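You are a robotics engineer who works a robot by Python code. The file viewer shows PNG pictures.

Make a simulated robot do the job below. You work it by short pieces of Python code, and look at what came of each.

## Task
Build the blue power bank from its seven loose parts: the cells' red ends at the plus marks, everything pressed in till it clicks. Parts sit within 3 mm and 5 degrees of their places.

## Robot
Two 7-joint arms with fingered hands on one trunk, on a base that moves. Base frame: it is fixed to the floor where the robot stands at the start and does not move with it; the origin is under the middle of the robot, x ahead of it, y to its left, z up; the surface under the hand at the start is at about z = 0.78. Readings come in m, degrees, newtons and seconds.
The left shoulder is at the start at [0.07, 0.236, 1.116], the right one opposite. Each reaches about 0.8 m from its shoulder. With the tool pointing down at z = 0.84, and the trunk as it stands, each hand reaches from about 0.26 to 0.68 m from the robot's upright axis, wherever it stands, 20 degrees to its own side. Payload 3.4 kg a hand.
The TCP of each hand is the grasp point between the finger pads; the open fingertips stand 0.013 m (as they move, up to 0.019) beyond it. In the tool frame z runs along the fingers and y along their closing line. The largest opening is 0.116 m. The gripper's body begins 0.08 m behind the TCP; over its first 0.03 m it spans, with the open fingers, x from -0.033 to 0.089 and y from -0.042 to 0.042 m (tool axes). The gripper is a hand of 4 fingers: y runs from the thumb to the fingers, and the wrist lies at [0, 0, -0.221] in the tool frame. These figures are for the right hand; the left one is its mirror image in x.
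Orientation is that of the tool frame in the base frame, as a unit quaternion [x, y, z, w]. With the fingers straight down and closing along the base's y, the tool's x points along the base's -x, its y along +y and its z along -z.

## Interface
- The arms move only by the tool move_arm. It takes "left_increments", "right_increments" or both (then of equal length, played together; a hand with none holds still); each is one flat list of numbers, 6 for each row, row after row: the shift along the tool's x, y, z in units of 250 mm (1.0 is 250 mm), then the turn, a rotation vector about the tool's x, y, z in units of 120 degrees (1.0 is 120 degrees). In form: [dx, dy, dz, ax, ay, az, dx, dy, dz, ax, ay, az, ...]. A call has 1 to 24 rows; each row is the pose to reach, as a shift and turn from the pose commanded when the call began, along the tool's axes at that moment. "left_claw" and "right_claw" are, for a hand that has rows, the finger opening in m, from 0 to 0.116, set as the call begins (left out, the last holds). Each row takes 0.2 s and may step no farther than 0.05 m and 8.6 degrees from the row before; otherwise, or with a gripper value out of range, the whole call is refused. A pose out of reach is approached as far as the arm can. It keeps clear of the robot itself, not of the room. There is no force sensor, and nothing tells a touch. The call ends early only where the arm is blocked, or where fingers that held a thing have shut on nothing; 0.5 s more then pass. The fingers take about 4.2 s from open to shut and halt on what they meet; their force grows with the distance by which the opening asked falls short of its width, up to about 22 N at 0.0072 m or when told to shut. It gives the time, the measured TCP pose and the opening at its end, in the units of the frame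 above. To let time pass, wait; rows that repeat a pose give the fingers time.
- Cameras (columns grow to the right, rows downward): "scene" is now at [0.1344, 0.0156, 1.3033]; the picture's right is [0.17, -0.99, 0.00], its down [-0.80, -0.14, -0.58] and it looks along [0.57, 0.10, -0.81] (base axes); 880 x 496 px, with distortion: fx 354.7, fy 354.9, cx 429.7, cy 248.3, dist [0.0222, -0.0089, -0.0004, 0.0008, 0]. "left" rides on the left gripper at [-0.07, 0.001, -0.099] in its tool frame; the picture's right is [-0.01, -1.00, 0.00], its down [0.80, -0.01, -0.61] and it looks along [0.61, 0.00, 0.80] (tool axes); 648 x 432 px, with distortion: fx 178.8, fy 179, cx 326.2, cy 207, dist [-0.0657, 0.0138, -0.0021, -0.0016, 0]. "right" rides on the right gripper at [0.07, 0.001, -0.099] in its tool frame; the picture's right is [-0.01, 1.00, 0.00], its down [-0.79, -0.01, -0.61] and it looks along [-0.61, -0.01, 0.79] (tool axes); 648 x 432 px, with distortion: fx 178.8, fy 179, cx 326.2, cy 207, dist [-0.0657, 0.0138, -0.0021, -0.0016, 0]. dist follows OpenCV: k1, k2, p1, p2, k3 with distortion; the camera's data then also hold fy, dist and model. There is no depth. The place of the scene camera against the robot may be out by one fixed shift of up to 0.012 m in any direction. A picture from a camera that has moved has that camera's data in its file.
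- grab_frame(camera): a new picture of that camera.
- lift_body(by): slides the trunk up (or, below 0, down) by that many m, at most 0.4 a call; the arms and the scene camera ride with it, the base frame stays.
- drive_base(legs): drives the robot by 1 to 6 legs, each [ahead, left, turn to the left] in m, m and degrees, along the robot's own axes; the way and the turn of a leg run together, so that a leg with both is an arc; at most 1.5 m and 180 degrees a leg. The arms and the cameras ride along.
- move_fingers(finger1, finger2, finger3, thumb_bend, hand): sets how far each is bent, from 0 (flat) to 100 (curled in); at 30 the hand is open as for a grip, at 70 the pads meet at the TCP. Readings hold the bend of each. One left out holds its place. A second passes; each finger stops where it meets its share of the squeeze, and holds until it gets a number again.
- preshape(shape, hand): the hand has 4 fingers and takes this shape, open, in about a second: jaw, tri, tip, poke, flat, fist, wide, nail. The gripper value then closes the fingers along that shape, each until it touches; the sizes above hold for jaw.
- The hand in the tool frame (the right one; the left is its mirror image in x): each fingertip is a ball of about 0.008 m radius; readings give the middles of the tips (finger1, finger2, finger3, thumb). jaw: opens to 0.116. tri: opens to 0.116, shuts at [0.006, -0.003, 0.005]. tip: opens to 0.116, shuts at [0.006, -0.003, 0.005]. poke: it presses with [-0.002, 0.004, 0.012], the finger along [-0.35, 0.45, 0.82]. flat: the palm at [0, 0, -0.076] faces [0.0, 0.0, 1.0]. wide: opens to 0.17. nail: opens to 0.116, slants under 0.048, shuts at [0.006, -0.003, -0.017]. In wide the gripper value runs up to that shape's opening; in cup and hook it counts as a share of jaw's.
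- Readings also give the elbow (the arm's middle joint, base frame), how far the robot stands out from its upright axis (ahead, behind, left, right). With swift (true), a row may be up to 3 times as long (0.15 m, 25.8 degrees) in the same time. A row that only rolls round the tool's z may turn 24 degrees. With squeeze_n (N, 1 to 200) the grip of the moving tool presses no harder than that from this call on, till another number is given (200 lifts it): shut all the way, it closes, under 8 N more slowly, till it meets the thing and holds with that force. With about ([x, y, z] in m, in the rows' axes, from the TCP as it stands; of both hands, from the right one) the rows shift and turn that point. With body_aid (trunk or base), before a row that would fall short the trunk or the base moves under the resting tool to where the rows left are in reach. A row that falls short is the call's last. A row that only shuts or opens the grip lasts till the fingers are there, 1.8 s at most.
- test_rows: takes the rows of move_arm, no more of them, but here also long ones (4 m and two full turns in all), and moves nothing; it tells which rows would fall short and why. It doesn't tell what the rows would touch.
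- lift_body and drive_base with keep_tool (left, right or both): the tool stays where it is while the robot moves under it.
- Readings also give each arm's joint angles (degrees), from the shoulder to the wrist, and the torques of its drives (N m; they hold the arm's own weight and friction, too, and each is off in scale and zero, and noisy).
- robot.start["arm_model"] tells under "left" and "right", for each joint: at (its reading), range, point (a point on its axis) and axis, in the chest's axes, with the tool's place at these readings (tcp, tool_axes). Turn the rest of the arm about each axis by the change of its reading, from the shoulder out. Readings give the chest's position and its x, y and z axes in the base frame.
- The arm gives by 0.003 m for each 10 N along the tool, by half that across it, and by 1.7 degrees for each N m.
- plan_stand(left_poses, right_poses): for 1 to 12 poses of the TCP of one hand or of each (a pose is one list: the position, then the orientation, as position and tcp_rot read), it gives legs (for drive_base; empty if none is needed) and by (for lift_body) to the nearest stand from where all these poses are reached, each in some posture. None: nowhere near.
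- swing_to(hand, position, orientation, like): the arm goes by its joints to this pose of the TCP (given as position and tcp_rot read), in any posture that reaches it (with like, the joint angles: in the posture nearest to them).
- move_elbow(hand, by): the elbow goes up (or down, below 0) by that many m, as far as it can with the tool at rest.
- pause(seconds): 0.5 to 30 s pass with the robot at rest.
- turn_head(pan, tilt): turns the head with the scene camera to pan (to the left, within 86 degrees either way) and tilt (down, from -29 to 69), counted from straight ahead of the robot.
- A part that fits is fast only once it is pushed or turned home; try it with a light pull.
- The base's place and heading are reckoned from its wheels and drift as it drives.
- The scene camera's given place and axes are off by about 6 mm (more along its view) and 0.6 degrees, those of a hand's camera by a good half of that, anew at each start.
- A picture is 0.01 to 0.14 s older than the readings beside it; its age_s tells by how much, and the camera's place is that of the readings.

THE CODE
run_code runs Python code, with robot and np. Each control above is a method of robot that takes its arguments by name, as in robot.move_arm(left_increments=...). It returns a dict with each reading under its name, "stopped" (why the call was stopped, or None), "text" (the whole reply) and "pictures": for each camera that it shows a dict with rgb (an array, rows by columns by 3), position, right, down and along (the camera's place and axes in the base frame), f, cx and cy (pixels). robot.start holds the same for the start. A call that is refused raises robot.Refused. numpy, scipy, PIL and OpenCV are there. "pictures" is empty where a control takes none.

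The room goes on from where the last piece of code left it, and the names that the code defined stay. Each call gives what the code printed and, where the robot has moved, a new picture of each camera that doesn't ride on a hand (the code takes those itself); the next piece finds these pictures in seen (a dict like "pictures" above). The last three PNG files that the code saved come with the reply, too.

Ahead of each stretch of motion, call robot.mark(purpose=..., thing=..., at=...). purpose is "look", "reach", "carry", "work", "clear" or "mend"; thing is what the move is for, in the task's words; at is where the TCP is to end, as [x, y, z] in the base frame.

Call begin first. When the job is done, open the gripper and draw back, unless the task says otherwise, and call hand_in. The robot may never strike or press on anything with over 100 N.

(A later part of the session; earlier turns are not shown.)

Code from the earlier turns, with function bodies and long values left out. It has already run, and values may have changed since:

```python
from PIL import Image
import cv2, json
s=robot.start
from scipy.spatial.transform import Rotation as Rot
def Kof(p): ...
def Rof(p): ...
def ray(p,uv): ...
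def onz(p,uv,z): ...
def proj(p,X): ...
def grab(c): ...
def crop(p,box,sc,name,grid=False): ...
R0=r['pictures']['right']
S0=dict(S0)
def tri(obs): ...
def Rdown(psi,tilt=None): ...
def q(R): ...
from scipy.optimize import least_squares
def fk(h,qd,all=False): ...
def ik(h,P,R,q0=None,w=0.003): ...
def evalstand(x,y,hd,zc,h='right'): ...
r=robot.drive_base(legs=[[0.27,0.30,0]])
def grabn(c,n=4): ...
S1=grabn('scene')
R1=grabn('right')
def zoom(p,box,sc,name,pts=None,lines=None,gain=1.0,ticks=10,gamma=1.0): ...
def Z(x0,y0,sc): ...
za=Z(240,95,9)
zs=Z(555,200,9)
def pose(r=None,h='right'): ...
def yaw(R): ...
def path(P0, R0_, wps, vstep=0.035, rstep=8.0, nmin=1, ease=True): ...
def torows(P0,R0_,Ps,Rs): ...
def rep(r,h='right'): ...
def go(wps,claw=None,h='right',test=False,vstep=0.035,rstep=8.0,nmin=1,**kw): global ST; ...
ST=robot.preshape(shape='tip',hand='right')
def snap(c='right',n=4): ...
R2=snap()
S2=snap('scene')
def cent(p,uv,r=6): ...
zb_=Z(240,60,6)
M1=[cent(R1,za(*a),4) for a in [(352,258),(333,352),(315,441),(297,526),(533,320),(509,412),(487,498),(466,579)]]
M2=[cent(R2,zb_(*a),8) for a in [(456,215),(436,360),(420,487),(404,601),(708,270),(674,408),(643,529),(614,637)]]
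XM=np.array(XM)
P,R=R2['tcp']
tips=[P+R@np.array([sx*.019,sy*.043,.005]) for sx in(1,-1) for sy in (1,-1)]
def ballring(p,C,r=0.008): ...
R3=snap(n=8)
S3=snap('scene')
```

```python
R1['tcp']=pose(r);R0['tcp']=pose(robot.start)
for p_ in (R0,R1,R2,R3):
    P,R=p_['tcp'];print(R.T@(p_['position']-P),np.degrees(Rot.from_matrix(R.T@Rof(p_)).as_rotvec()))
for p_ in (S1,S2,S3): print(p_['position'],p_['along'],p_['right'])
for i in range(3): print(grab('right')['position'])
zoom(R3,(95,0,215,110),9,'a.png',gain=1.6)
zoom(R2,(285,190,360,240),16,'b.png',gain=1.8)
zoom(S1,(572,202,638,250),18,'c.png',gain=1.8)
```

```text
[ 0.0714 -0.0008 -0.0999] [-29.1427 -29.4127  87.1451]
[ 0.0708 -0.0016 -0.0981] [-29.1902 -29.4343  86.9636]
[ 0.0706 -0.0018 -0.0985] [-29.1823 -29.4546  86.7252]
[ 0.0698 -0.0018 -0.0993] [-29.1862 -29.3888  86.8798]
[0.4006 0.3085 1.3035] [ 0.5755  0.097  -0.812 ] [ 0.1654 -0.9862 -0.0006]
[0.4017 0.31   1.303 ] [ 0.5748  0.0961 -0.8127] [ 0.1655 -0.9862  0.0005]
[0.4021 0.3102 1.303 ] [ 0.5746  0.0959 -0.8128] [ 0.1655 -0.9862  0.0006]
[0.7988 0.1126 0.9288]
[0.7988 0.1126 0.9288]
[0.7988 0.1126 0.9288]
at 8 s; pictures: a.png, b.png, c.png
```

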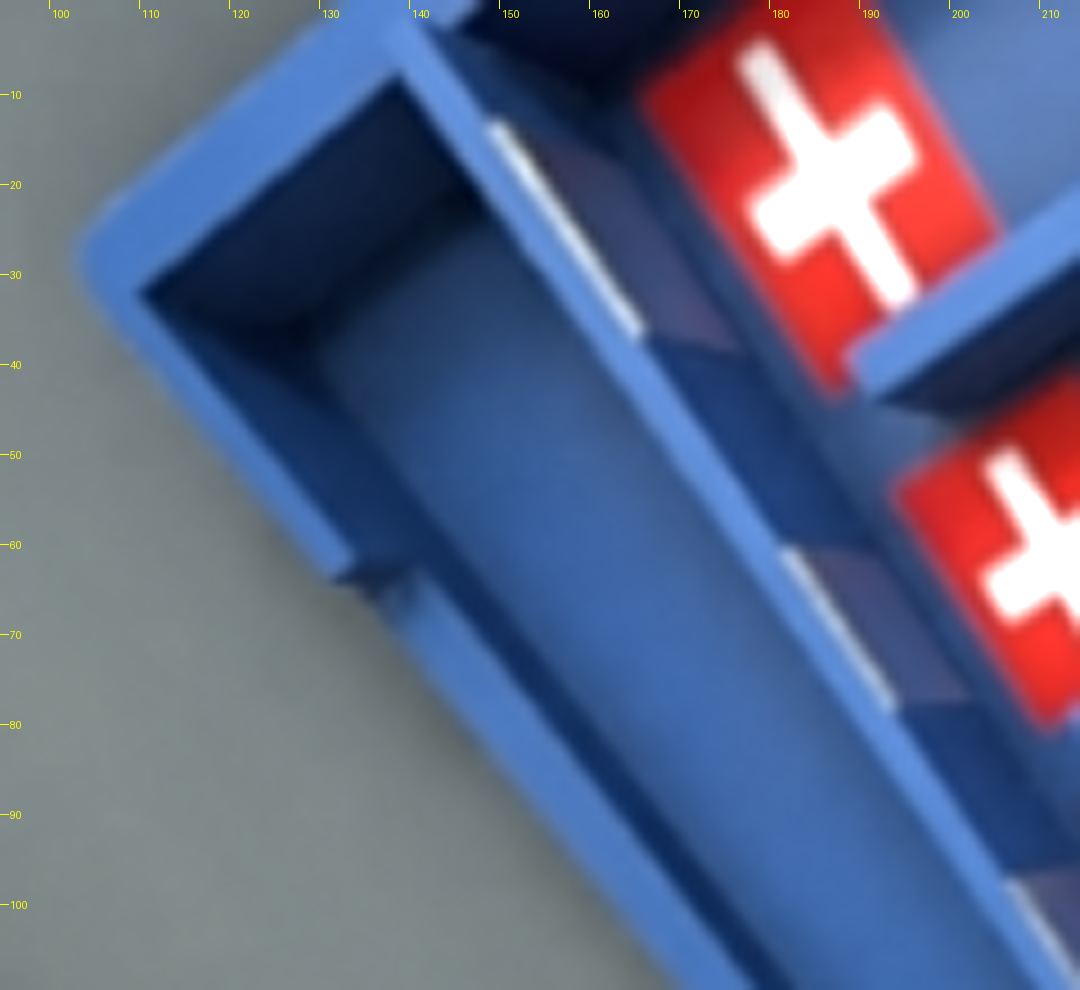

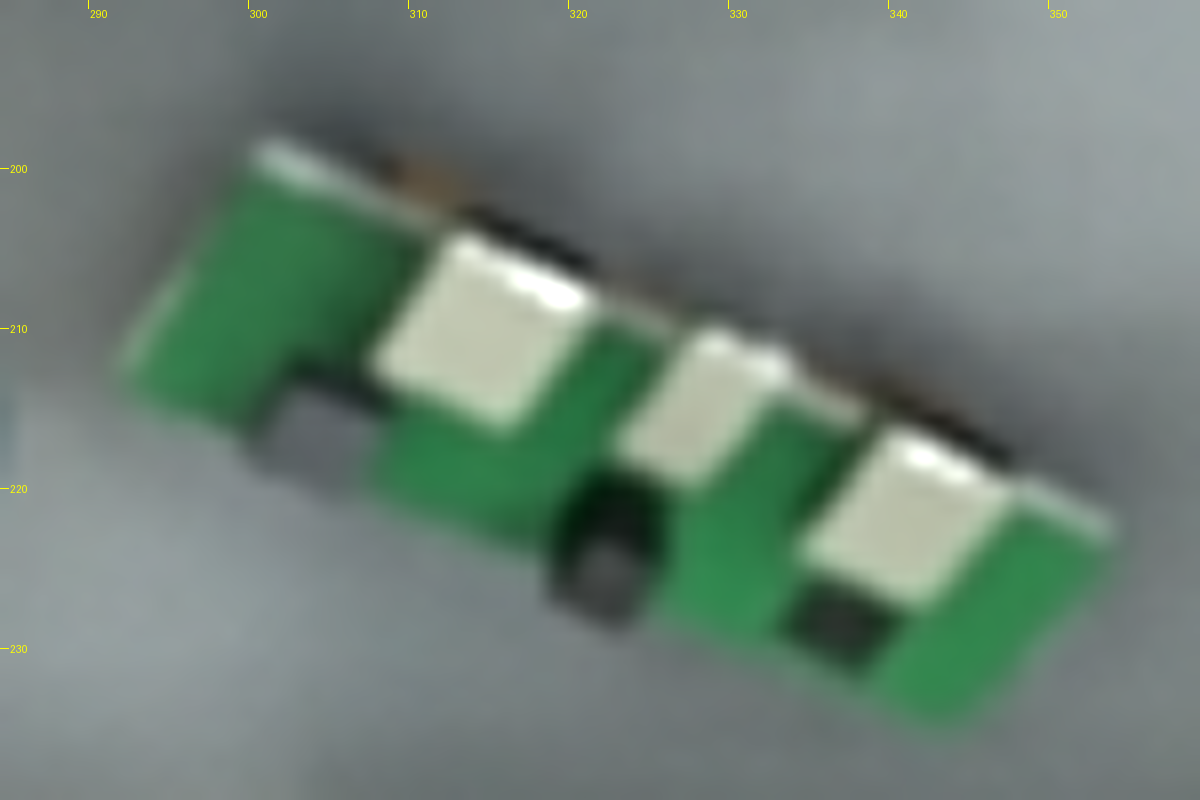

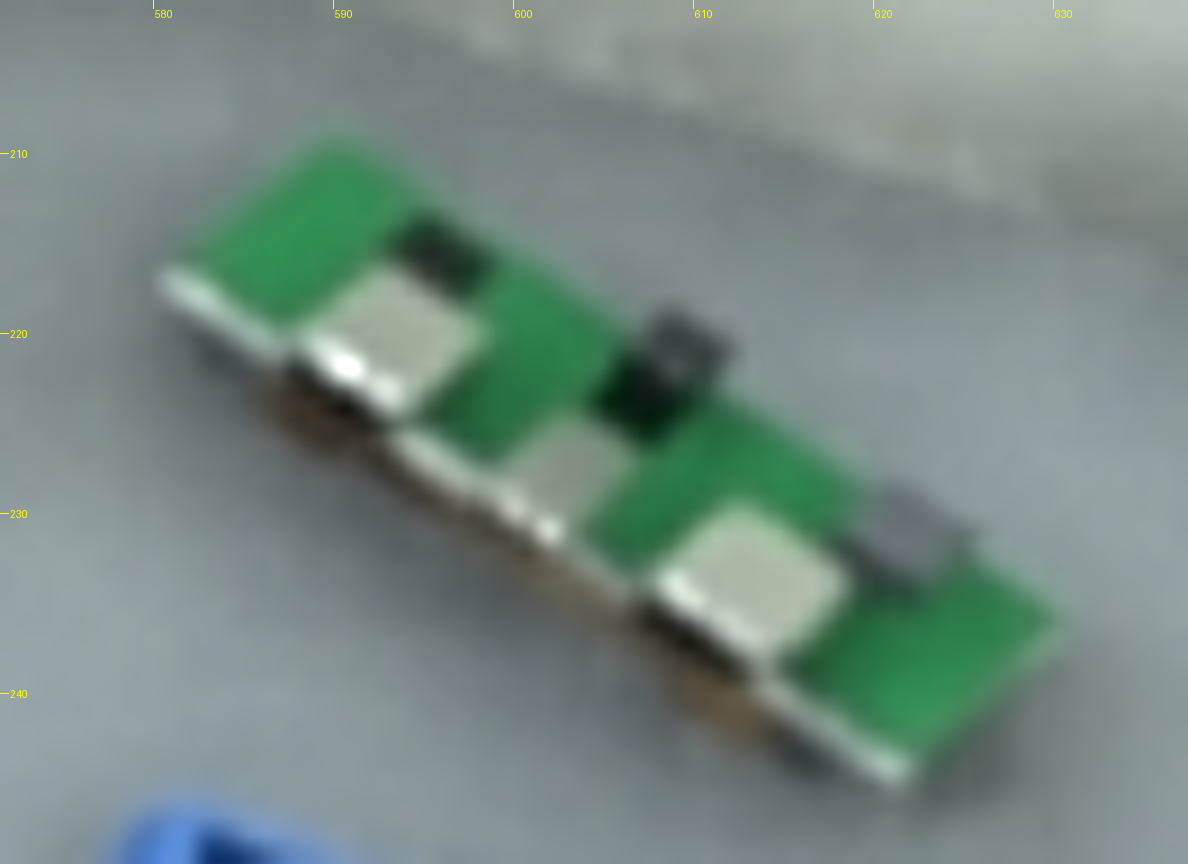

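```python
def Rz(a): a=np.radians(a);return np.array([[np.cos(a),-np.sin(a),0],[np.sin(a),np.cos(a),0],[0,0,1]])
def rv(v): return cv2.Rodrigues(np.radians(np.array(v,float)))[0]
VW={'R1':R1,'R2':R2,'R3':R3,'S1':S1,'S3':S3}
# all lengths in mm
PAR=dict(Tx=762,Ty=78,Tz=768,Ta=249,pitch=22.5,um=22,Wi=45,u0=-34,u1=34,u2=37,u3=63,H=11,Hd=11,Nw=28,Nh=5,Hc=10,Cw=5,Ct=1,Rl=24,Rh=6,
 Bx=875,By=52,Bz=778,Ba=136,Bl=43,Bw=12,Ab=21,Aw=6.6,Af=13,Ar=-1,Ah=6,Cc=4.5,Ch=3,Pa=-5,Pw=3,Ph=12,Ih=5,Ia=-7,Ib=26,Iw=4)
for c in 'RS':
    for i in range(6): PAR[c+'e%d'%i]=0.
def corr(p,c,par=None,vn=None):
    par=par or PAR;e=np.array([par[c+'e%d'%i] for i in range(6)],float)
    if vn is not None: e=e+np.array([par.get(vn+'d%d'%i,0.) for i in range(6)])
    R=Rof(p);o=dict(p);o['position']=np.array(p['position'])+R@e[:3]/1000;R=R@rv(e[3:]);o['right'],o['down'],o['along']=R.T;return o
def V(vn,par=None): return corr(VW[vn],vn[0],par,vn)
def W(o,X,par=None):
    g=par or PAR;R=Rz(g[o+'a'])
    if o+'r0' in g: R=R@rv([g[o+'r0'],g[o+'r1'],0])
    return (np.array(X,float)@R.T+[g[o+'x'],g[o+'y'],g[o+'z']])/1000
OBS=[]
def ob(vn,o,ex,uv,s=0.4): OBS.append((vn,o,compile(ex,'','eval'),np.array(uv,float),s,ex))
zc=Z(130,20,6);zd=Z(95,0,9);ze=Z(265,160,11);zf=Z(285,190,16);zg=Z(572,202,18)
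mk=['(um,%g*pitch,0)'%(k-1.5) for k in range(4)]+['(-um,%g*pitch,0)'%(k-1.5) for k in range(4)]
for e,a,b in zip(mk,M1,M2): ob('R1','T',e,a,.2);ob('R2','T',e,b,.2)
ob('R3','T',mk[0],zd(833,185),.3)
for i,a in [(1,(497,251)),(2,(619,455)),(3,(723,629)),(5,(811,57)),(6,(915,292)),(7,(1003,492))]: ob('R3','T',mk[i],zc(*a),.25)
for i,a in enumerate([(421,877),(453,786),(484,697),(514,611),(187,780),(223,693),(258,608),(292,524)]): ob('S1','T',mk[i],cent(S1,zs(*a),5),.25 if i>3 else .5)
for vn,z_,L in [('R2',zb_,[('(u3,-Wi,H)',(169,90)),('(u3,Wi,H)',(169,633)),('(u0,-Wi,H)',(816,231)),('(u0,Wi,H)',(681,711)),('(u2,-Wi,Hd)',(358,128)),('(u1,-Wi,Hd)',(381,133)),('(u2,Wi,Hd)',(317,650)),('(u1,Wi,Hd)',(332,654)),('(u3,-Nw,H)',(170,197)),('(u3,Nw,H)',(170,558)),('(Rl,-pitch,Rh)',(431,295)),('(-Rl,-pitch,Rh)',(718,354)),('(Rl,0,Rh)',(415,435)),('(-Rl,0,Rh)',(681,487)),('(Rl,pitch,Rh)',(398,560)),('(-Rl,pitch,Rh)',(650,604))]),
 ('R3',zc,[('(u3,Wi,H)',(495,837)),('(u0,Wi,H)',(1130,540)),('(u2,Wi,Hd)',(643,767)),('(u1,Wi,Hd)',(660,759)),('(u3,Nw,H)',(426,746)),('(u3,Nw,Nh)',(443,736)),('(Rl,-pitch,Rh)',(361,135)),('(Rl,0,Rh)',(510,370)),('(-Rl,0,Rh)',(874,152)),('(Rl,pitch,Rh)',(631,564)),('(-Rl,pitch,Rh)',(976,383)),('(u1-Ct/2,.5*pitch-Cw,Hc)',(464,467)),('(u1-Ct/2,.5*pitch+Cw,Hc)',(523,556)),('(u1-Ct/2,1.5*pitch-Cw,Hc)',(589,650)),('(u1-Ct/2,1.5*pitch+Cw,Hc)',(639,729)),('(u0+Ct/2,.5*pitch-Cw,Hc)',(983,175)),('(u0+Ct/2,.5*pitch+Cw,Hc)',(1028,289)),('(u0+Ct/2,1.5*pitch-Cw,Hc)',(1075,408)),('(u0+Ct/2,1.5*pitch+Cw,Hc)',(1112,503))]),
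 ('R3',zd,[('(u3,-Wi,H)',(137,293)),('(u2,-Wi,Hd)',(398,72)),('(u3,-Nw,H)',(355,563)),('(u3,-Nw,Nh)',(422,565)),('(u1-Ct/2,-1.5*pitch-Cw,Hc)',(496,123)),('(u1-Ct/2,-1.5*pitch+Cw,Hc)',(640,335)),('(u1-Ct/2,-.5*pitch-Cw,Hc)',(789,549)),('(u1-Ct/2,-.5*pitch+Cw,Hc)',(892,709))])]:
    for e,a in L: ob(vn,'T',e,z_(*a))
for vn,z_,L in [('R3',ze,[('(Bw,Bl,0)',(146,260)),('(Bw,-Bl,0)',(1196,220)),('(-Bw,Bl,0)',(204,523)),('(-Bw,-Bl,0)',(1160,488)),('(Ar,Ab+Aw,Ah)',(332,397)),('(Ar,Ab-Aw,Ah)',(499,389)),('(Ar,-Ab+Aw,Ah)',(841,380)),('(Ar,-Ab-Aw,Ah)',(1009,372)),('(Af,Ab+Aw,Ah)',(309,228)),('(Af,Ab-Aw,Ah)',(488,221)),('(Af,-Ab+Aw,Ah)',(840,208)),('(Af,-Ab-Aw,Ah)',(1019,201)),('(Ar,Cc,Ch)',(613,363)),('(Ar,-Cc,Ch)',(727,359)),('(Pa+Pw,Pw,Ph)',(630,455)),('(Pa+Pw,-Pw,Ph)',(720,452)),('(Pa-Pw,Pw,Ph)',(633,531)),('(Pa-Pw,-Pw,Ph)',(721,527)),('(Pa+Pw,0,0)',(672,375)),('(Ia+Iw,Ib-Iw,Ih)',(410,438)),('(Ia+Iw,Ib+Iw,Ih)',(300,442)),('(Ia+Iw,Ib,0)',(365,408))]),
 ('R2',zf,[('(Bw,Bl,0)',(250,165)),('(Bw,-Bl,0)',(1122,550)),('(-Bw,Bl,0)',(120,392)),('(-Bw,-Bl,0)',(955,740)),('(Ar,Ab+Aw,Ah)',(362,375)),('(Ar,Ab-Aw,Ah)',(507,440)),('(Ar,-Ab+Aw,Ah)',(795,558)),('(Ar,-Ab-Aw,Ah)',(925,612)),('(Af,Ab+Aw,Ah)',(452,228)),('(Af,Ab-Aw,Ah)',(600,295)),('(Af,-Ab+Aw,Ah)',(890,422)),('(Af,-Ab-Aw,Ah)',(1025,485)),('(Ar,Cc,Ch)',(610,450)),('(Ar,-Cc,Ch)',(700,492)),('(Pa,0,Ph)',(603,578)),('(Pa+Pw,0,0)',(620,475)),('(Ia,Ib,Ih)',(318,438))]),
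 ('S1',zg,[('(Bw,Bl,0)',(915,762)),('(Bw,-Bl,0)',(165,260)),('(-Bw,Bl,0)',(1068,615)),('(-Bw,-Bl,0)',(335,128)),('((Ar+Af)/2,Ab,Ah)',(752,580)),('((Ar+Af)/2,-Ab,Ah)',(393,340)),('(Pa,0,Ph)',(683,350)),('(Pa+Pw,0,0)',(622,425)),('(Ia,Ib,Ih)',(908,530))]),
 ('R1',za,[('(Bw,Bl,0)',(245,722)),('(-Bw,Bl,0)',(203,787)),('(-Bw,-Bl,0)',(470,953)),('(Bw,-Bl,0)',(520,895)),('((Ar+Af)/2,Ab,Ah)',(317,783)),('((Ar+Af)/2,-Ab,Ah)',(449,865))])]:
    for e,a in L: ob(vn,'B',e,z_(*a))
PRI={}
for i in range(6): PRI['Re%d'%i]=(0,3 if i<3 else .35);PRI['Se%d'%i]=(0,7 if i<3 else .6)
def addview(vn,sp=.3,sr=.03):
    for i in range(6): PAR.setdefault(vn+'d%d'%i,0.);PRI[vn+'d%d'%i]=(0,sp if i<3 else sr)
addview('R1',1,.1)
def resid(par,obs):
    vs={vn:V(vn,par) for vn in set(o[0] for o in obs)};out=np.zeros((len(obs),2))
    for vn,p in vs.items():
        idx=[i for i,o in enumerate(obs) if o[0]==vn]
        X=[W(obs[i][1],eval(obs[i][2],{'np':np},par),par) for i in idx]
        out[idx]=(proj(p,X)-np.array([obs[i][3] for i in idx]))/np.array([obs[i][4] for i in idx])[:,None]
    return out
def solve(keys,obs,show=True):
    def f(x):
        par=dict(PAR);par.update(zip(keys,x))
        return np.r_[resid(par,obs).ravel(),[(par[k]-PRI[k][0])/PRI[k][1] for k in keys if k in PRI]]
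    s=least_squares(f,[PAR[k] for k in keys],loss='soft_l1',f_scale=2,x_scale='jac',max_nfev=40)
    PAR.update(zip(keys,map(float,s.x)));sd=np.sqrt(np.diag(np.linalg.pinv(s.jac.T@s.jac)))
    if show: print('rms',np.sqrt(np.mean(s.fun**2)).round(2),', '.join('%s=%.2f(%.2f)'%(k,v,e) for k,v,e in zip(keys,s.x,sd)))
solve(list(PAR),OBS)
for o,e in zip(OBS,resid(PAR,OBS)):
    if abs(e).max()>2: print(o[0],o[5],e)
```

```text
rms 0.9 Tx=754.44(0.80), Ty=76.97(0.86), Tz=780.64(3.29), Ta=249.09(0.30), pitch=21.76(0.11), um=20.56(0.11), Wi=42.13(0.22), u0=-34.01(0.28), u1=32.91(0.27), u2=36.53(0.32), u3=63.00(0.36), H=9.07(0.36), Hd=9.84(0.39), Nw=28.39(0.18), Nh=3.82(0.46), Hc=11.87(0.30), Cw=4.97(0.07), Ct=0.85(0.43), Rl=23.59(0.18), Rh=7.44(0.31), Bx=860.56(0.79), By=50.18(0.71), Bz=792.26(3.33), Ba=139.72(0.35), Bl=42.06(0.30), Bw=13.27(0.19), Ab=20.23(0.17), Aw=6.71(0.12), Af=19.13(0.47), Ar=3.60(0.48), Ah=6.17(0.63), Cc=4.58(0.23), Ch=2.94(0.73), Pa=-4.07(0.47), Pw=3.69(0.15), Ph=10.20(0.64), Ih=4.65(0.64), Ia=-6.26(0.51), Ib=26.37(0.28), Iw=4.53(0.25), Re0=-3.60(1.10), Re1=-1.68(2.13), Re2=-2.54(2.54), Re3=-0.04(0.14), Re4=0.27(0.22), Re5=0.28(0.26), Se0=14.13(4.70), Se1=-2.35(4.53), Se2=8.74(4.76), Se3=-0.42(0.37), Se4=-0.12(0.39), Se5=0.54(0.35), R1d0=-2.03(0.95), R1d1=1.13(0.84), R1d2=0.05(0.88), R1d3=-0.06(0.09), R1d4=-0.12(0.11), R1d5=-0.05(0.09)
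S1 (-um,-1.5*pitch,0) [2.9807 0.5806]
S1 (-um,1.5*pitch,0) [-4.5156 -2.0801]
R2 (u0,Wi,H) [-3.3005  0.7881]
R2 (u2,Wi,Hd) [-2.4975  1.7657]
R2 (Rl,-pitch,Rh) [-2.0235  0.0111]
R2 (Rl,0,Rh) [-2.6825 -0.0397]
R3 (-Rl,0,Rh) [-0.5054  2.3926]
R3 (-Rl,pitch,Rh) [-0.9789  2.3055]
S1 (Bw,-Bl,0) [2.1565 0.1679]
at 8 s; pictures: none, as the robot has not moved
```

```python
from scipy.ndimage import map_coordinates, gaussian_filter
import time
MOUNT=[]
def addmount(p):
    P,R=p['tcp'];MOUNT.append((R.T@(p['position']-P),R.T@Rof(p)))
for p_ in (R0,R1,R2,R3): addmount(p_)
def mount(): return np.mean([m[0] for m in MOUNT],0),Rot.from_matrix([m[1] for m in MOUNT]).mean().as_matrix()
print(mount())
MT,MR=mount()
def tcpof(p):
    R=Rof(p)@MR.T;return p['position']-R@MT,R
a=zoom(R1,(205,155,290,240),7,None,gain=1.5);b=zoom(R1,(365,155,450,240),7,None,gain=1.5)
c=zoom(R3,(205,155,290,240),7,None,gain=1.9);d=zoom(R3,(365,155,450,240),7,None,gain=1.9)
def tile(ims,nc,name):
    w=max(i.width for i in ims);h=max(i.height for i in ims);o=Image.new('RGB',(w*nc,h*((len(ims)+nc-1)//nc)))
    for k,i in enumerate(ims): o.paste(i,(w*(k%nc),h*(k//nc)))
    o.save(name)
tile([a,b,c,d],2,'a.png')
zoom(S1,(525,100,725,200),6,'b.png',gain=1.5)
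zoom(S3,(565,165,675,255),10,'c.png',gain=1.8)
```

```text
(array([ 0.0707, -0.0015, -0.0989]), array([[-0.0079, -0.7945, -0.6072],
       [ 1.    , -0.0061, -0.0049],
       [ 0.0002, -0.6072,  0.7945]]))
at 8 s; pictures: a.png, b.png, c.png
```

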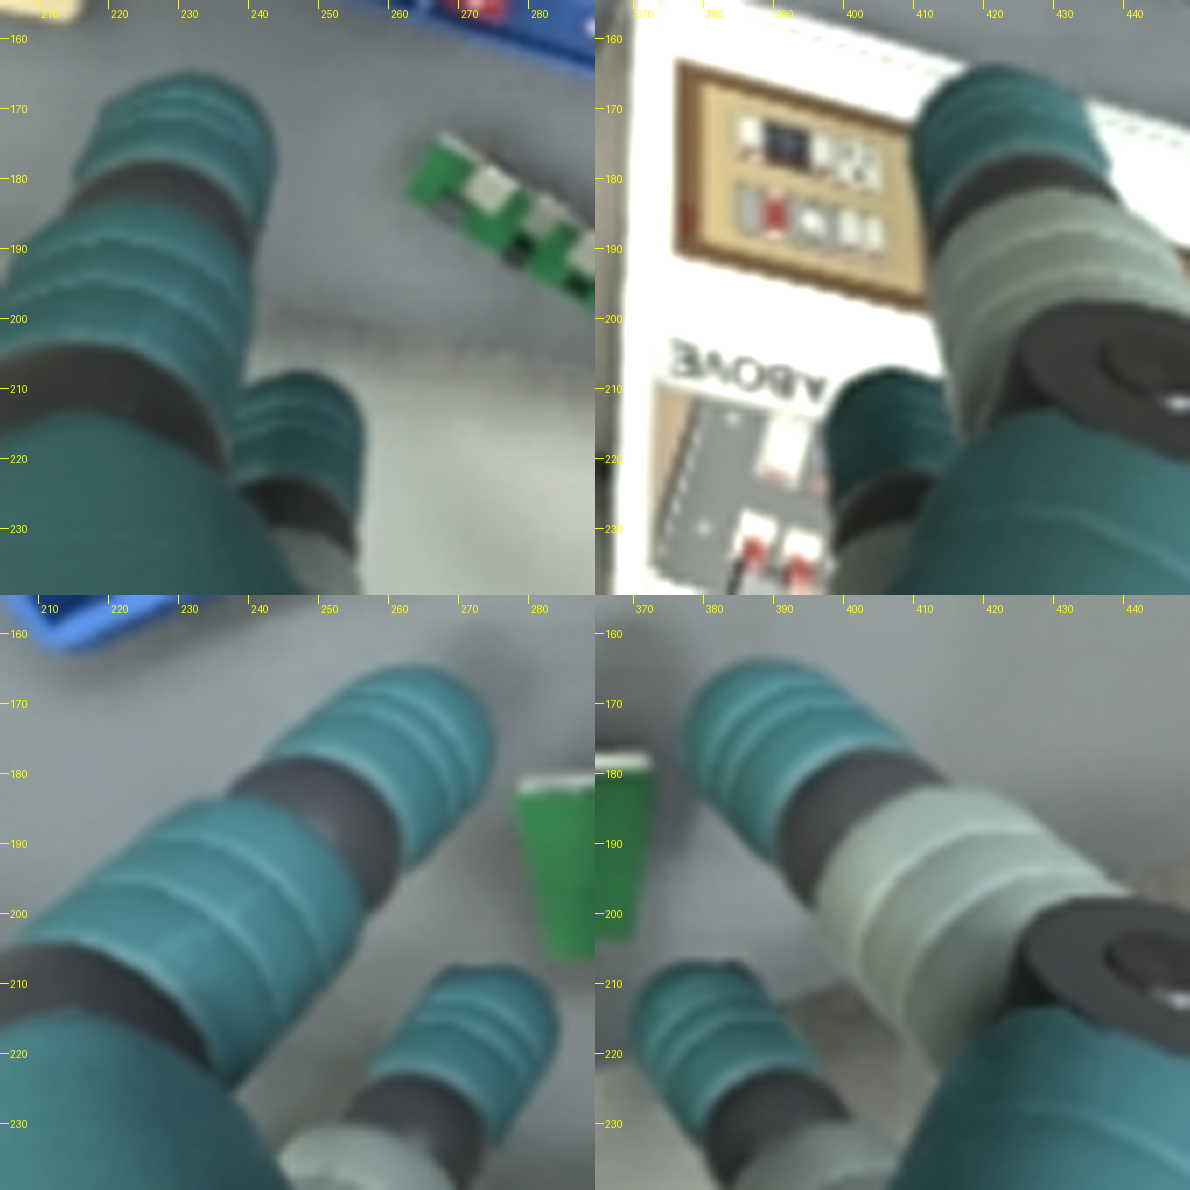

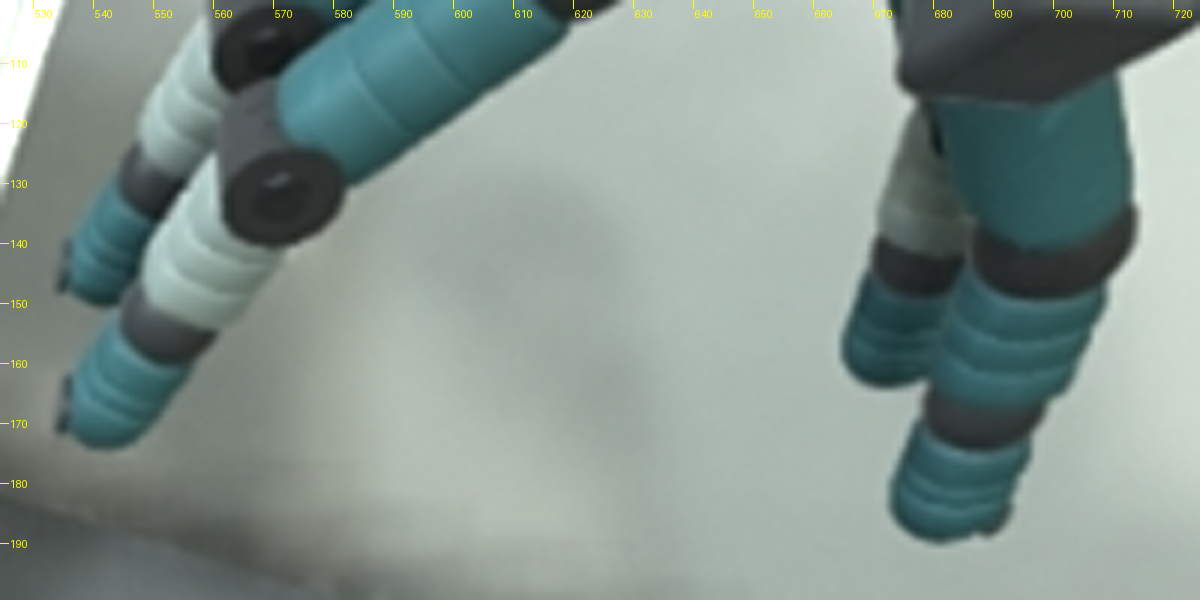

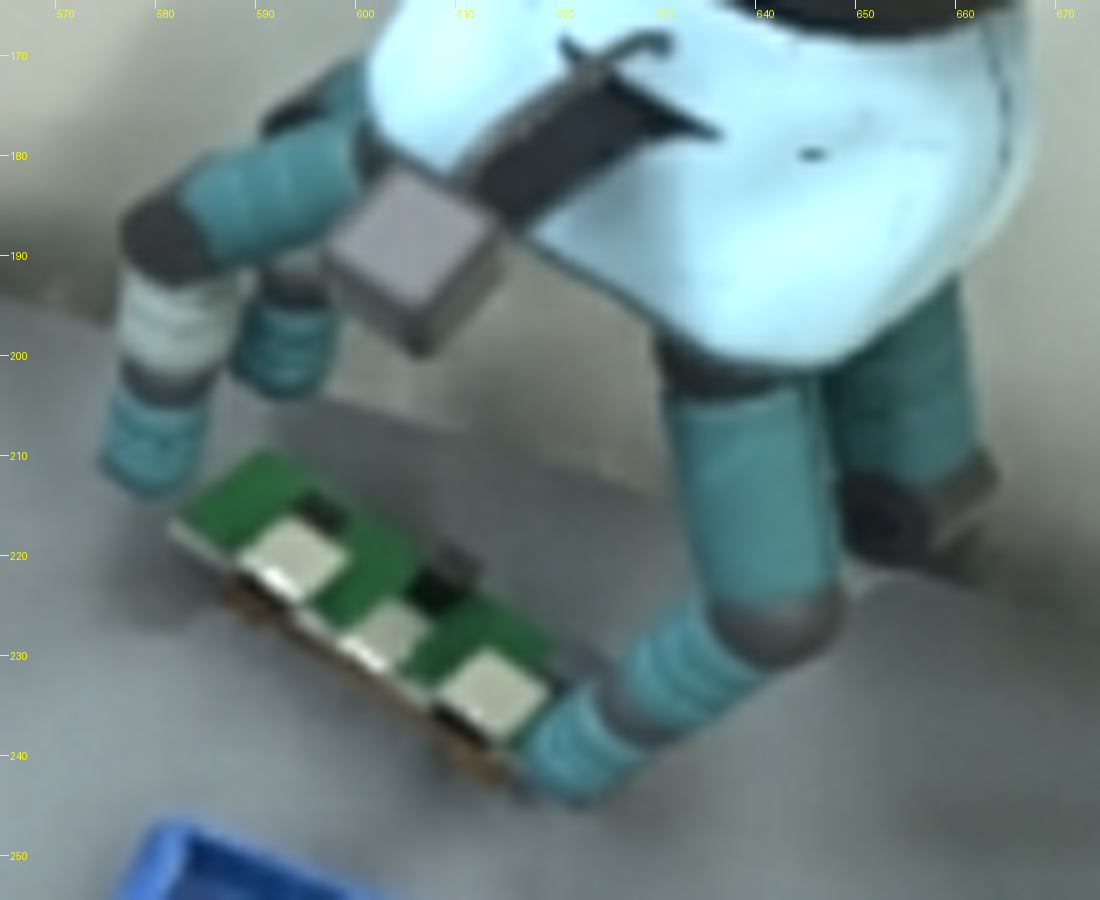

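```python
def rays(p,uv):
    q=cv2.undistortPointsIter(np.array(uv,float).reshape(-1,1,2),Kof(p),np.array(p['dist'],float),None,None,(cv2.TERM_CRITERIA_COUNT|cv2.TERM_CRITERIA_EPS,30,1e-7))[:,0]
    d=np.c_[q,np.ones(len(q))]@Rof(p).T;return d/np.linalg.norm(d,axis=1)[:,None]
def edge_at(F,uv,n,rng=3,ch=None):
    s=np.arange(-rng-1,rng+1.01,.1);P=uv+np.outer(s,n);t=np.array([-n[1],n[0]])
    v=np.mean([[map_coordinates(F[...,c],[(P+k*t)[:,1],(P+k*t)[:,0]],order=1) for c in range(3)] for k in(-.7,0,.7)],0)
    from scipy.ndimage import gaussian_filter1d
    g=gaussian_filter1d(v,5,axis=1,order=1,mode='nearest')
    m=np.linalg.norm(g,axis=0) if ch is None else np.array(ch)@g
    i=10+np.argmax(m[10:-10]);return P[i],m[i]*10
PAR.update(Re0=-1.5,Re1=-1,Re2=-7.5,Re3=0,Re4=0,Re5=0)
FT=[]
for p_,w in ((R0,.116),(R2,.07),(R3,.07)):
    P,R=tcpof(p_);pc=corr(p_,'R')
    for sx in(1,-1):
        for sy in (1,-1):
            if p_ is R0 and sy==1: continue
            C=np.array([sx*.019,sy*(w/2+.008),.005]);uv=proj(pc,ballring(pc,P+R@C));c=proj(pc,P+R@C)[0]
            for x in uv[:-1]:
                n=(x-c)/np.linalg.norm(x-c);ang=np.degrees(np.arctan2(-n[1],-sy*n[0]))
                if (-15 if w<.1 else 0)<ang<(105 if sx>0 else 75):
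                    e,m=edge_at(p_['F'],x,n,3,(1,0,0));FT.append((p_,C,e))
def fres(par):
    o=[]
    for p_ in {id(f[0]):f[0] for f in FT}.values():
        L=[f for f in FT if f[0] is p_];P,R=tcpof(p_);pc=corr(p_,'R',par)
        d=rays(pc,[f[2] for f in L]);X=np.array([P+R@f[1] for f in L])-pc['position']
        o+=list(np.linalg.norm(np.cross(X,d),axis=1)*1000-par.get('Fr',8))
    return np.array(o)
ks=['Re%d'%i for i in range(6)]+['Fr'];PAR['Fr']=8.
s=least_squares(lambda x:np.r_[fres({**PAR,**dict(zip(ks,x))})/.15,x[3:6]/.35],[PAR[k] for k in ks],loss='soft_l1');print(s.x,np.std(s.fun)*.15,len(FT),np.sqrt(np.diag(np.linalg.inv(s.jac.T@s.jac))))
PAR.update(zip(ks,s.x))
PRI['Re2']=(0,8)
def solve(keys,obs,show=True):
    usef=any(k.startswith('Re') for k in keys)
    def f(x):
        par=dict(PAR);par.update(zip(keys,x))
        return np.r_[resid(par,obs).ravel(),[(par[k]-PRI[k][0])/PRI[k][1] for k in keys if k in PRI],fres(par)/.25 if usef else []]
    s=least_squares(f,[PAR[k] for k in keys],loss='soft_l1',f_scale=2,x_scale='jac',max_nfev=40)
    PAR.update(zip(keys,map(float,s.x)));sd=np.sqrt(np.diag(np.linalg.pinv(s.jac.T@s.jac)))
    if show: print('rms',np.sqrt(np.mean(s.fun**2)).round(2),', '.join('%s=%.2f(%.2f)'%(k,v,e) for k,v,e in zip(keys,s.x,sd)))
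solve(list(PAR),OBS)
import os;print(os.cpu_count())
```

```text
Traceback (most recent call last):
  File "code18", line 23, in <module>
    e,m=edge_at(p_['F'],x,n,3,(1,0,0));FT.append((p_,C,e))
                ~~^^^^^
KeyError: 'F'
at 8 s; pictures: none, as the robot has not moved
```

```python
R0['F']=R0['rgb'].astype(np.float32);S0['F']=S0['rgb'].astype(np.float32)
FT=[]
def addtips(p_,w,sys=(1,-1),sxs=(1,-1),lo=None):
    P,R=tcpof(p_);pc=corr(p_,'R')
    for sx in sxs:
        for sy in sys:
            C=np.array([sx*.019,sy*(w/2+.008),.005]);uv=proj(pc,ballring(pc,P+R@C));c=proj(pc,P+R@C)[0]
            for x in uv[:-1]:
                n=(x-c)/np.linalg.norm(x-c);ang=np.degrees(np.arctan2(-n[1],-sy*n[0]))
                if (-15 if w<.1 else 0)<ang<(105 if sx>0 else 75):
                    e,m=edge_at(p_['F'],x,n,3,(1,0,0));FT.append((p_,C,e))
addtips(R0,.116,(-1,));addtips(R1,.116,(1,));addtips(R2,.07);addtips(R3,.07)
def fres(par):
    o=[]
    for p_ in {id(f[0]):f[0] for f in FT}.values():
        L=[f for f in FT if f[0] is p_];P,R=tcpof(p_);pc=corr(p_,'R',par)
        d=rays(pc,[f[2] for f in L]);X=np.array([P+R@f[1] for f in L])-pc['position']
        o+=list(np.linalg.norm(np.cross(X,d),axis=1)*1000-par.get('Fr',8))
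    return np.array(o)
ks=['Re%d'%i for i in range(6)]+['Fr'];PAR['Fr']=8.
s=least_squares(lambda x:np.r_[fres({**PAR,**dict(zip(ks,x))})/.15,x[3:6]/.35],[PAR[k] for k in ks],loss='soft_l1');print(s.x,np.std(s.fun)*.15,len(FT),np.sqrt(np.diag(np.linalg.inv(s.jac.T@s.jac))))
PAR.update(zip(ks,s.x))
PRI['Re2']=(0,8)
def solve(keys,obs,show=True):
    usef=any(k.startswith('Re') for k in keys)
    def f(x):
        par=dict(PAR);par.update(zip(keys,x))
        return np.r_[resid(par,obs).ravel(),[(par[k]-PRI[k][0])/PRI[k][1] for k in keys if k in PRI],fres(par)/.25 if usef else []]
    s=least_squares(f,[PAR[k] for k in keys],loss='soft_l1',f_scale=2,x_scale='jac',max_nfev=40)
    PAR.update(zip(keys,map(float,s.x)));sd=np.sqrt(np.diag(np.linalg.pinv(s.jac.T@s.jac)))
    if show: print('rms',np.sqrt(np.mean(s.fun**2)).round(2),', '.join('%s=%.2f(%.2f)'%(k,v,e) for k,v,e in zip(keys,s.x,sd)))
solve(list(PAR),OBS)
import os; print(os.cpu_count())
```

```text
[-1.5912 -2.4541 -8.7247 -1.0767  0.8872  0.2817  7.4222] 1.053714394105995 80 [0.5928 0.587  0.2577 0.2328 0.2112 0.0767 0.1221]
rms 2.25 Tx=754.47(0.15), Ty=80.44(0.12), Tz=783.27(0.31), Ta=248.95(0.07), pitch=22.17(0.05), um=20.94(0.06), Wi=42.95(0.11), u0=-34.69(0.23), u1=33.50(0.23), u2=37.28(0.29), u3=64.25(0.21), H=9.31(0.34), Hd=9.97(0.39), Nw=28.93(0.13), Nh=4.08(0.45), Hc=12.18(0.31), Cw=5.07(0.06), Ct=0.73(0.45), Rl=24.10(0.14), Rh=7.47(0.32), Bx=862.60(0.32), By=53.04(0.27), Bz=795.87(0.61), Ba=139.64(0.19), Bl=42.89(0.19), Bw=13.61(0.18), Ab=20.65(0.13), Aw=6.85(0.12), Af=19.57(0.47), Ar=3.63(0.50), Ah=6.17(0.64), Cc=4.68(0.23), Ch=2.95(0.74), Pa=-4.20(0.47), Pw=3.78(0.15), Ph=10.36(0.63), Ih=4.65(0.65), Ia=-6.50(0.52), Ib=26.93(0.24), Iw=4.60(0.25), Re0=0.28(0.23), Re1=-1.22(0.28), Re2=-9.17(0.25), Re3=-0.63(0.09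), Re4=0.13(0.07), Re5=0.28(0.07), Se0=3.94(3.62), Se1=-1.29(4.14), Se2=-2.83(3.57), Se3=-0.06(0.34), Se4=0.07(0.34), Se5=0.47(0.24), R1d0=-0.71(0.69), R1d1=0.46(0.71), R1d2=-1.44(0.93), R1d3=-0.02(0.08), R1d4=-0.07(0.09), R1d5=-0.03(0.09), Fr=7.24(0.12)
2
at 8 s; pictures: none, as the robot has not moved
```

```python
FT=[]
PAR.update(Re0=0.5,Re1=-1,Re2=-7.5,Re3=0,Re4=0,Re5=0,Fr=8)
def addtips(p_,w,sys=(1,-1),sxs=(1,-1),ch=(1,0,0)):
    P,R=tcpof(p_);pc=corr(p_,'R')
    for sx in sxs:
        for sy in sys:
            C=np.array([sx*.019,sy*(w/2+.008),.005]);uv=proj(pc,ballring(pc,P+R@C));c=proj(pc,P+R@C)[0]
            for x in uv[:-1]:
                n=(x-c)/np.linalg.norm(x-c);ang=np.degrees(np.arctan2(-n[1],-sy*n[0]))
                if (-15 if w<.1 else 0)<ang<(105 if sx>0 else 75):
                    e,m=edge_at(p_['F'],x,n,2.5,ch);FT.append((p_,C,e))
addtips(R0,.116,(-1,));addtips(R1,.116,(1,));addtips(R2,.07);addtips(R3,.07)
print(fres(PAR).round(1))
s=least_squares(lambda x:np.r_[fres({**PAR,**dict(zip(ks,x))})/.15,x[3:6]/.35],[PAR[k] for k in ks],loss='soft_l1');print(s.x,np.std(s.fun)*.15,len(FT),np.sqrt(np.diag(np.linalg.inv(s.jac.T@s.jac))))
PAR.update(zip(ks,s.x));print(fres(PAR).round(1))
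solve(list(PAR),OBS)
pc=V('R3');P,R=tcpof(R3)
zoom(pc,(235,150,415,250),7,'a.png',gain=1.8,lines=[ballring(pc,P+R@np.array([sx*.019,sy*.043,.005])) for sx in(1,-1) for sy in (1,-1)],pts=[onz(pc,f[2],.8) for f in FT if f[0] is R3])
```

```text
[ 0.2  0.1  0.  -0.1 -0.4 -0.7 -0.7  0.5  0.2 -0.2 -0.7 -1.   1.1  1.1  1.2  1.   0.6  0.5 -0.2  2.   1.3  1.2  1.5  1.1  1.6  1.4  1.4  1.2  0.9  0.5  0.1
 -0.   1.7 -0.6  0.1 -0.6 -1.1 -1.3  1.   1.5  1.6  1.8  1.7  1.5  1.   0.6  0.2 -0.3 -0.6 -1.   1.1  1.3  1.4  1.3  1.   0.6  0.1 -0.  -0.3 -0.5 -0.8 -1.1
 -1.2 -1.3  1.2  1.5  1.6  1.8  1.7  1.5  1.1  0.6  0.2 -0.2 -0.6 -0.9]
[ 3.4025 -3.9446 -8.8153 -1.641  -0.6567 -0.1527  7.8335] 0.31180166329036674 76 [0.4731 0.4408 0.2198 0.1794 0.1776 0.0559 0.0804]
[-0.  -0.   0.1  0.2  0.1 -0.   0.1 -0.5 -0.4 -0.5 -0.6 -0.5 -0.1 -0.1  0.   0.  -0.1  0.  -0.3  0.7 -0.3 -0.5 -0.1 -0.3  0.3  0.1  0.   0.1 -0.  -0.1 -0.1
 -0.1  1.8 -0.2  0.8  0.3 -0.  -0.1 -0.1 -0.  -0.   0.1  0.1  0.1  0.1  0.1  0.1  0.   0.1  0.1 -0.2 -0.1  0.   0.1  0.1  0.1 -0.1 -0.1 -0.1 -0.1 -0.1 -0.2
 -0.1 -0.1  0.1 -0.  -0.   0.1  0.1  0.2  0.2  0.2  0.2  0.1  0.2  0.2]
rms 1.07 Tx=754.78(0.16), Ty=80.77(0.11), Tz=782.60(0.29), Ta=248.98(0.07), pitch=22.25(0.05), um=21.01(0.07), Wi=43.07(0.11), u0=-34.96(0.25), u1=33.44(0.24), u2=37.25(0.30), u3=64.31(0.21), H=9.87(0.35), Hd=10.33(0.39), Nw=29.02(0.13), Nh=4.70(0.45), Hc=12.41(0.31), Cw=5.08(0.07), Ct=0.61(0.45), Rl=24.25(0.15), Rh=7.35(0.33), Bx=863.43(0.32), By=53.43(0.27), Bz=795.15(0.60), Ba=139.87(0.18), Bl=43.02(0.19), Bw=13.70(0.18), Ab=20.71(0.13), Aw=6.87(0.12), Af=19.75(0.48), Ar=3.71(0.50), Ah=6.21(0.64), Cc=4.69(0.23), Ch=3.00(0.74), Pa=-4.23(0.48), Pw=3.80(0.15), Ph=10.28(0.64), Ih=4.69(0.64), Ia=-6.52(0.53), Ib=27.07(0.24), Iw=4.64(0.25), Re0=2.23(0.20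), Re1=-2.06(0.25), Re2=-9.07(0.26), Re3=-0.85(0.09), Re4=-0.23(0.07), Re5=-0.03(0.06), Se0=2.85(3.60), Se1=-1.05(4.14), Se2=-3.99(3.60), Se3=-0.08(0.34), Se4=0.05(0.33), Se5=0.36(0.24), R1d0=0.37(0.65), R1d1=-0.21(0.69), R1d2=-1.49(0.94), R1d3=0.03(0.08), R1d4=0.00(0.08), R1d5=-0.00(0.09), Fr=7.74(0.10)
at 8 s; pictures: a.png
```

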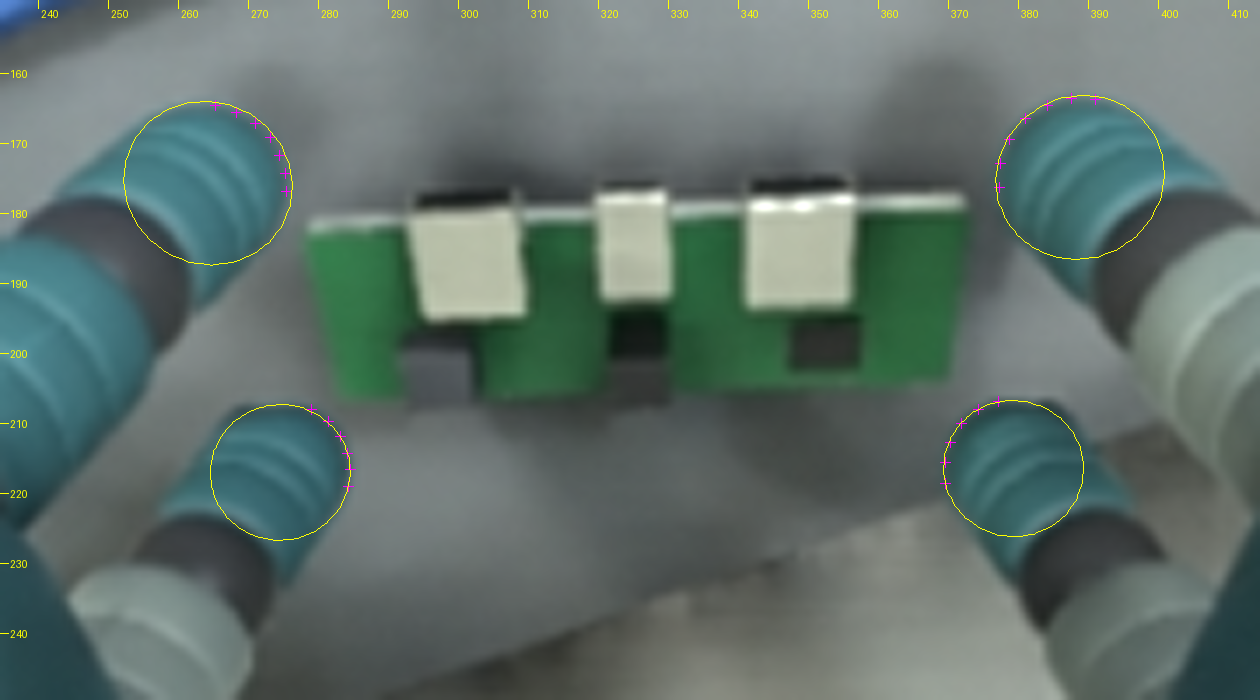

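```python
LUM=np.array([.3,.5,.4]);RED=np.array([1,-.3,-.7]);GRN=np.array([-1,1.2,-.6]);BLU=np.array([-1,0,1.]);WHT=np.array([.2,1,.2])
EDG={}
def edges(o,name,L): EDG[(o,name)]=[(compile(a,'','eval'),compile(b,'','eval'),np.array(n,float),np.array(c,float),a) for a,b,n,c in L]
def rect(a0,a1,b0,b1,z,c,sides='0123'):
    L=[(f'({a0},{b0},{z})',f'({a0},{b1},{z})',(-1,0,0),c),(f'({a1},{b0},{z})',f'({a1},{b1},{z})',(1,0,0),c),(f'({a0},{b0},{z})',f'({a1},{b0},{z})',(0,-1,0),c),(f'({a0},{b1},{z})',f'({a1},{b1},{z})',(0,1,0),c)]
    return [L[int(i)] for i in sides]
PAR.update(Sq=8.3,Sv=8.3,Ml=6,Mw=1.7,Rw=1.4,Wo=46,uo0=-38,uo3=67)
for k in range(4):
    v='%g*pitch'%(k-1.5)
    edges('T','m%d'%k,rect('um-Sq','um+Sq',v+'-Sv',v+'+Sv',0,RED,'01')+rect('-um-Ml','-um+Ml',v+'-Mw',v+'+Mw',0,WHT)+rect('um-Mw','um+Mw',v+'-Ml',v+'-Mw',0,WHT,'012')+rect('um-Mw','um+Mw',v+'+Mw',v+'+Ml',0,WHT,'013')+rect('um-Ml','um-Mw',v+'-Mw',v+'+Mw',0,WHT,'023')+rect('um+Mw','um+Ml',v+'-Mw',v+'+Mw',0,WHT,'123'))
edges('T','ribs',sum([rect('-Rl','Rl','%g*pitch-Rw'%k,'%g*pitch+Rw'%k,'Rh',LUM) for k in(-1,0,1)],[]))
gaps=[('-Wi','-1.5*pitch-Cw'),('-1.5*pitch+Cw','-.5*pitch-Cw'),('-.5*pitch+Cw','.5*pitch-Cw'),('.5*pitch+Cw','1.5*pitch-Cw'),('1.5*pitch+Cw','Wi')]
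edges('T','bay',rect('u2','u3','-Wi','Wi','H',-LUM,'23')+rect('u2','u3','-Wi','Wi','Hd',-LUM,'0')+rect('u2','u3','-Wi','-Nw','H',-LUM,'1')+rect('u2','u3','Nw','Wi','H',-LUM,'1')+rect('u2','u3','-Nw+3','Nw-3','Nh',-LUM,'1'))
edges('T','cb',rect('u0','u1','-Wi','Wi','H',-LUM,'23')+sum([rect('u0','u1',a,b,'H',-LUM,'0')+rect('u0','u1',a,b,'Hd',-LUM,'1') for a,b in gaps],[]))
edges('B','pcb',rect('-Bw','Bw','-Bl','Bl',0,GRN,'23')+sum([rect('-Bw','Bw',a,b,0,GRN,'1') for a,b in [('-Bl','-Ab-Aw-1'),('Ab+Aw+1','Bl'),('-Ab+Aw+1','-Cc-1'),('Cc+1','Ab-Aw-1')]],[])+sum([rect('-Bw','Bw',a,b,0,GRN,'0') for a,b in [('-Bl','-8'),('8','20'),('34','Bl')]],[]))
edges('B','usb',rect('Ar','Af','Ab-Aw','Ab+Aw','Ah',LUM,'023')+rect('Ar','Af','-Ab-Aw','-Ab+Aw','Ah',LUM,'023')+rect('Ar','Af','-Cc','Cc','Ch',LUM,'023'))
def fingermask(pc,p,tips=None,grow=1.5):
    P,R=tcpof(p);m=np.zeros(p['rgb'].shape[:2],np.uint8)
    tips=tips or p['st']['right_fingertips']
    for t in tips:
        t=np.array(t);t[0]=.019*np.sign(t[0]);sy=np.sign(t[1]);k=np.array([t[0],sy*.062,-.036]);b=np.array([t[0],sy*.03,-.072])
        for A,B,r0,r1 in((t,k,.008,.011),(k,b,.012,.013)):
            for s in np.linspace(0,1,12):
                cv2.fillConvexPoly(m,proj(pc,ballring(pc,P+R@(A+(B-A)*s),r0+(r1-r0)*s+grow/1000)).round().astype(np.int32),1)
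    if m.shape[1]==648: m[290:]=1
    return m
def findedges(vn,groups,rng=2,step=2.5,thr=3,mask=None,margin=1.3):
    pc=V(vn);F=pc['F'];out=[]
    fm=fingermask(pc,VW[vn]) if 'st' in pc and vn[0]=='R' else np.zeros(F.shape[:2],np.uint8)
    if mask is not None: fm=fm|mask
    for o,name in groups:
        for a,b,n,c,src in EDG[(o,name)]:
            A=np.array(eval(a,{'np':np},PAR),float);B=np.array(eval(b,{'np':np},PAR),float)
            ua,ub=proj(pc,W(o,[A,B]));L=np.linalg.norm(ub-ua)
            if L<2.5 or L>500: continue
            ts=np.linspace(margin/L,1-margin/L,int((L-2*margin)/step)+1) if L>2*margin+step else [.5]
            rec=[]
            for t in ts:
                X=A+(B-A)*t;u,u2,un=proj(pc,W(o,[X,X+(B-A)*.01,X+n*.5]));tt=(u2-u)/np.linalg.norm(u2-u);nn_=np.array([-tt[1],tt[0]]);nn_*=np.sign(nn_@(un-u))
                if not(4<u[0]<F.shape[1]-5 and 4<u[1]<F.shape[0]-5) or fm[int(u[1]+.5),int(u[0]+.5)]: continue
                e,m=edge_at(F,u,nn_,rng,-c)
                if m>thr and abs((e-u)@nn_)<rng-.15: rec.append((t,e,nn_))
            if rec: out.append((vn,o,a,b,np.array([r_[0] for r_ in rec]),np.array([r_[1] for r_ in rec]),np.array([r_[2] for r_ in rec]),src))
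    return out
def eres(par,E,per=False):
    out=[None]*len(E)
    for vn in set(e[0] for e in E):
        pc=V(vn,par)
        for o in set(e[1] for e in E):
            idx=[i for i,e in enumerate(E) if e[0]==vn and e[1]==o]
            if not idx: continue
            Xs=[]
            for i in idx:
                e=E[i];A=np.array(eval(e[2],{'np':np},par),float);B=np.array(eval(e[3],{'np':np},par),float);Xs.append(A+np.outer(e[4],B-A))
            uv=proj(pc,W(o,np.concatenate(Xs),par));j=0
            for i in idx:
                e=E[i];n=len(e[4]);r_=((uv[j:j+n]-e[5])*e[6]).sum(1);out[i]=r_ if per else r_/np.sqrt(.2**2+n*.1**2);j+=n
    return out if per else (np.concatenate(out) if out else np.zeros(0))
def solve(keys,obs=[],E=[],show=True,pri={},extra=None):
    usef=any(k.startswith('Re') for k in keys);pr={**PRI,**pri}
    def f(x):
        par=dict(PAR);par.update(zip(keys,x))
        return np.r_[resid(par,obs).ravel(),eres(par,E),[(par[k]-pr[k][0])/pr[k][1] for k in keys if k in pr],fres(par)/.4 if usef else [],extra(par) if extra else []]
    x0=np.array([PAR[k] for k in keys],float)
    s=least_squares(lambda x:np.r_[f(x),(x-x0)/50],x0,loss='soft_l1',f_scale=1.5,x_scale='jac',max_nfev=25)
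    PAR.update(zip(keys,map(float,s.x)));sd=np.sqrt(np.diag(np.linalg.pinv(s.jac.T@s.jac)))
    if show: print('rms',np.sqrt(np.mean(s.fun**2)).round(2),', '.join('%s=%.2f(%.2f)'%(k,v,e) for k,v,e in zip(keys,s.x,sd)))
TG=[('T',n) for n in('m0','m1','m2','m3','ribs','bay','cb')];BG=[('B','pcb'),('B','usb')]
def wire(groups):
    return [W(o,[eval(a,{'np':np},PAR),eval(b,{'np':np},PAR)]) for o,name in groups for a,b,n,c,src in EDG[(o,name)]]
OBS2=[(o[0],o[1],o[2],o[3],o[4]*(2.5 if o[0] in('R2','R3') and o[1]=='T' else 1),o[5]) for o in OBS]
t0=time.time()
for it in range(2):
    E=findedges('R2',TG+BG,1.8)+findedges('R3',TG+BG,2)
    solve([k for k in PAR if k not in('Sv','Wo','uo0','uo3')],OBS2,E,show=it)
print(time.time()-t0)
zoom(V('R3'),(95,0,385,215),5,'a.png',gain=1.6,lines=wire(TG+BG))
for e,r_ in zip(E,eres(PAR,E,True)):
    if abs(r_.mean())>.45: print(e[0],e[7],len(r_),r_.mean().round(2))
```

```text
rms 0.7 Tx=754.14(0.15), Ty=81.11(0.12), Tz=782.40(0.37), Ta=248.82(0.06), pitch=22.38(0.02), um=21.34(0.03), Wi=43.44(0.05), u0=-34.64(0.06), u1=33.32(0.09), u2=36.44(0.10), u3=64.63(0.10), H=9.75(0.12), Hd=12.79(0.17), Nw=29.18(0.25), Nh=4.68(0.19), Hc=12.37(0.43), Cw=5.12(0.15), Ct=-0.20(0.50), Rl=23.82(0.13), Rh=8.73(0.11), Bx=863.25(0.19), By=53.22(0.17), Bz=794.55(0.48), Ba=139.47(0.11), Bl=43.21(0.12), Bw=13.87(0.06), Ab=20.89(0.06), Aw=6.76(0.05), Af=19.48(0.31), Ar=3.59(0.25), Ah=5.96(0.35), Cc=4.55(0.08), Ch=3.03(0.37), Pa=-4.34(0.51), Pw=3.82(0.16), Ph=10.47(0.71), Ih=4.65(0.66), Ia=-6.74(0.50), Ib=27.15(0.23), Iw=4.63(0.26), Re0=1.87(0.18), Re1=-0.99(0.24), Re2=-9.47(0.39), Re3=-0.44(0.05), Re4=-0.19(0.05), Re5=0.23(0.07), Se0=1.09(3.68), Se1=-2.45(4.27), Se2=-6.45(3.79), Se3=-0.13(0.35), Se4=0.08(0.34), Se5=0.61(0.25), R1d0=0.55(0.66), R1d1=1.31(0.84),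 R1d2=-2.48(1.24), R1d3=-0.06(0.10), R1d4=0.00(0.08), R1d5=-0.01(0.09), Fr=7.62(0.16), Sq=9.13(0.03), Ml=6.58(0.03), Mw=1.50(0.02), Rw=1.39(0.02)
8.07404899597168
R2 (-Rl,-1*pitch-Rw,Rh) 1 -0.79
R2 (Rl,-1*pitch-Rw,Rh) 1 0.58
R2 (-Rl,0*pitch-Rw,Rh) 1 -0.68
R2 (Rl,0*pitch-Rw,Rh) 1 0.7
R2 (u0,-Wi,H) 2 0.51
R3 (-um-Ml,-0.5*pitch-Mw,0) 8 0.47
R3 (Rl,-1*pitch-Rw,Rh) 2 0.49
R3 (-Rl,0*pitch-Rw,Rh) 2 -1.56
R3 (-Rl,1*pitch-Rw,Rh) 1 -1.37
at 8 s; pictures: a.png
```

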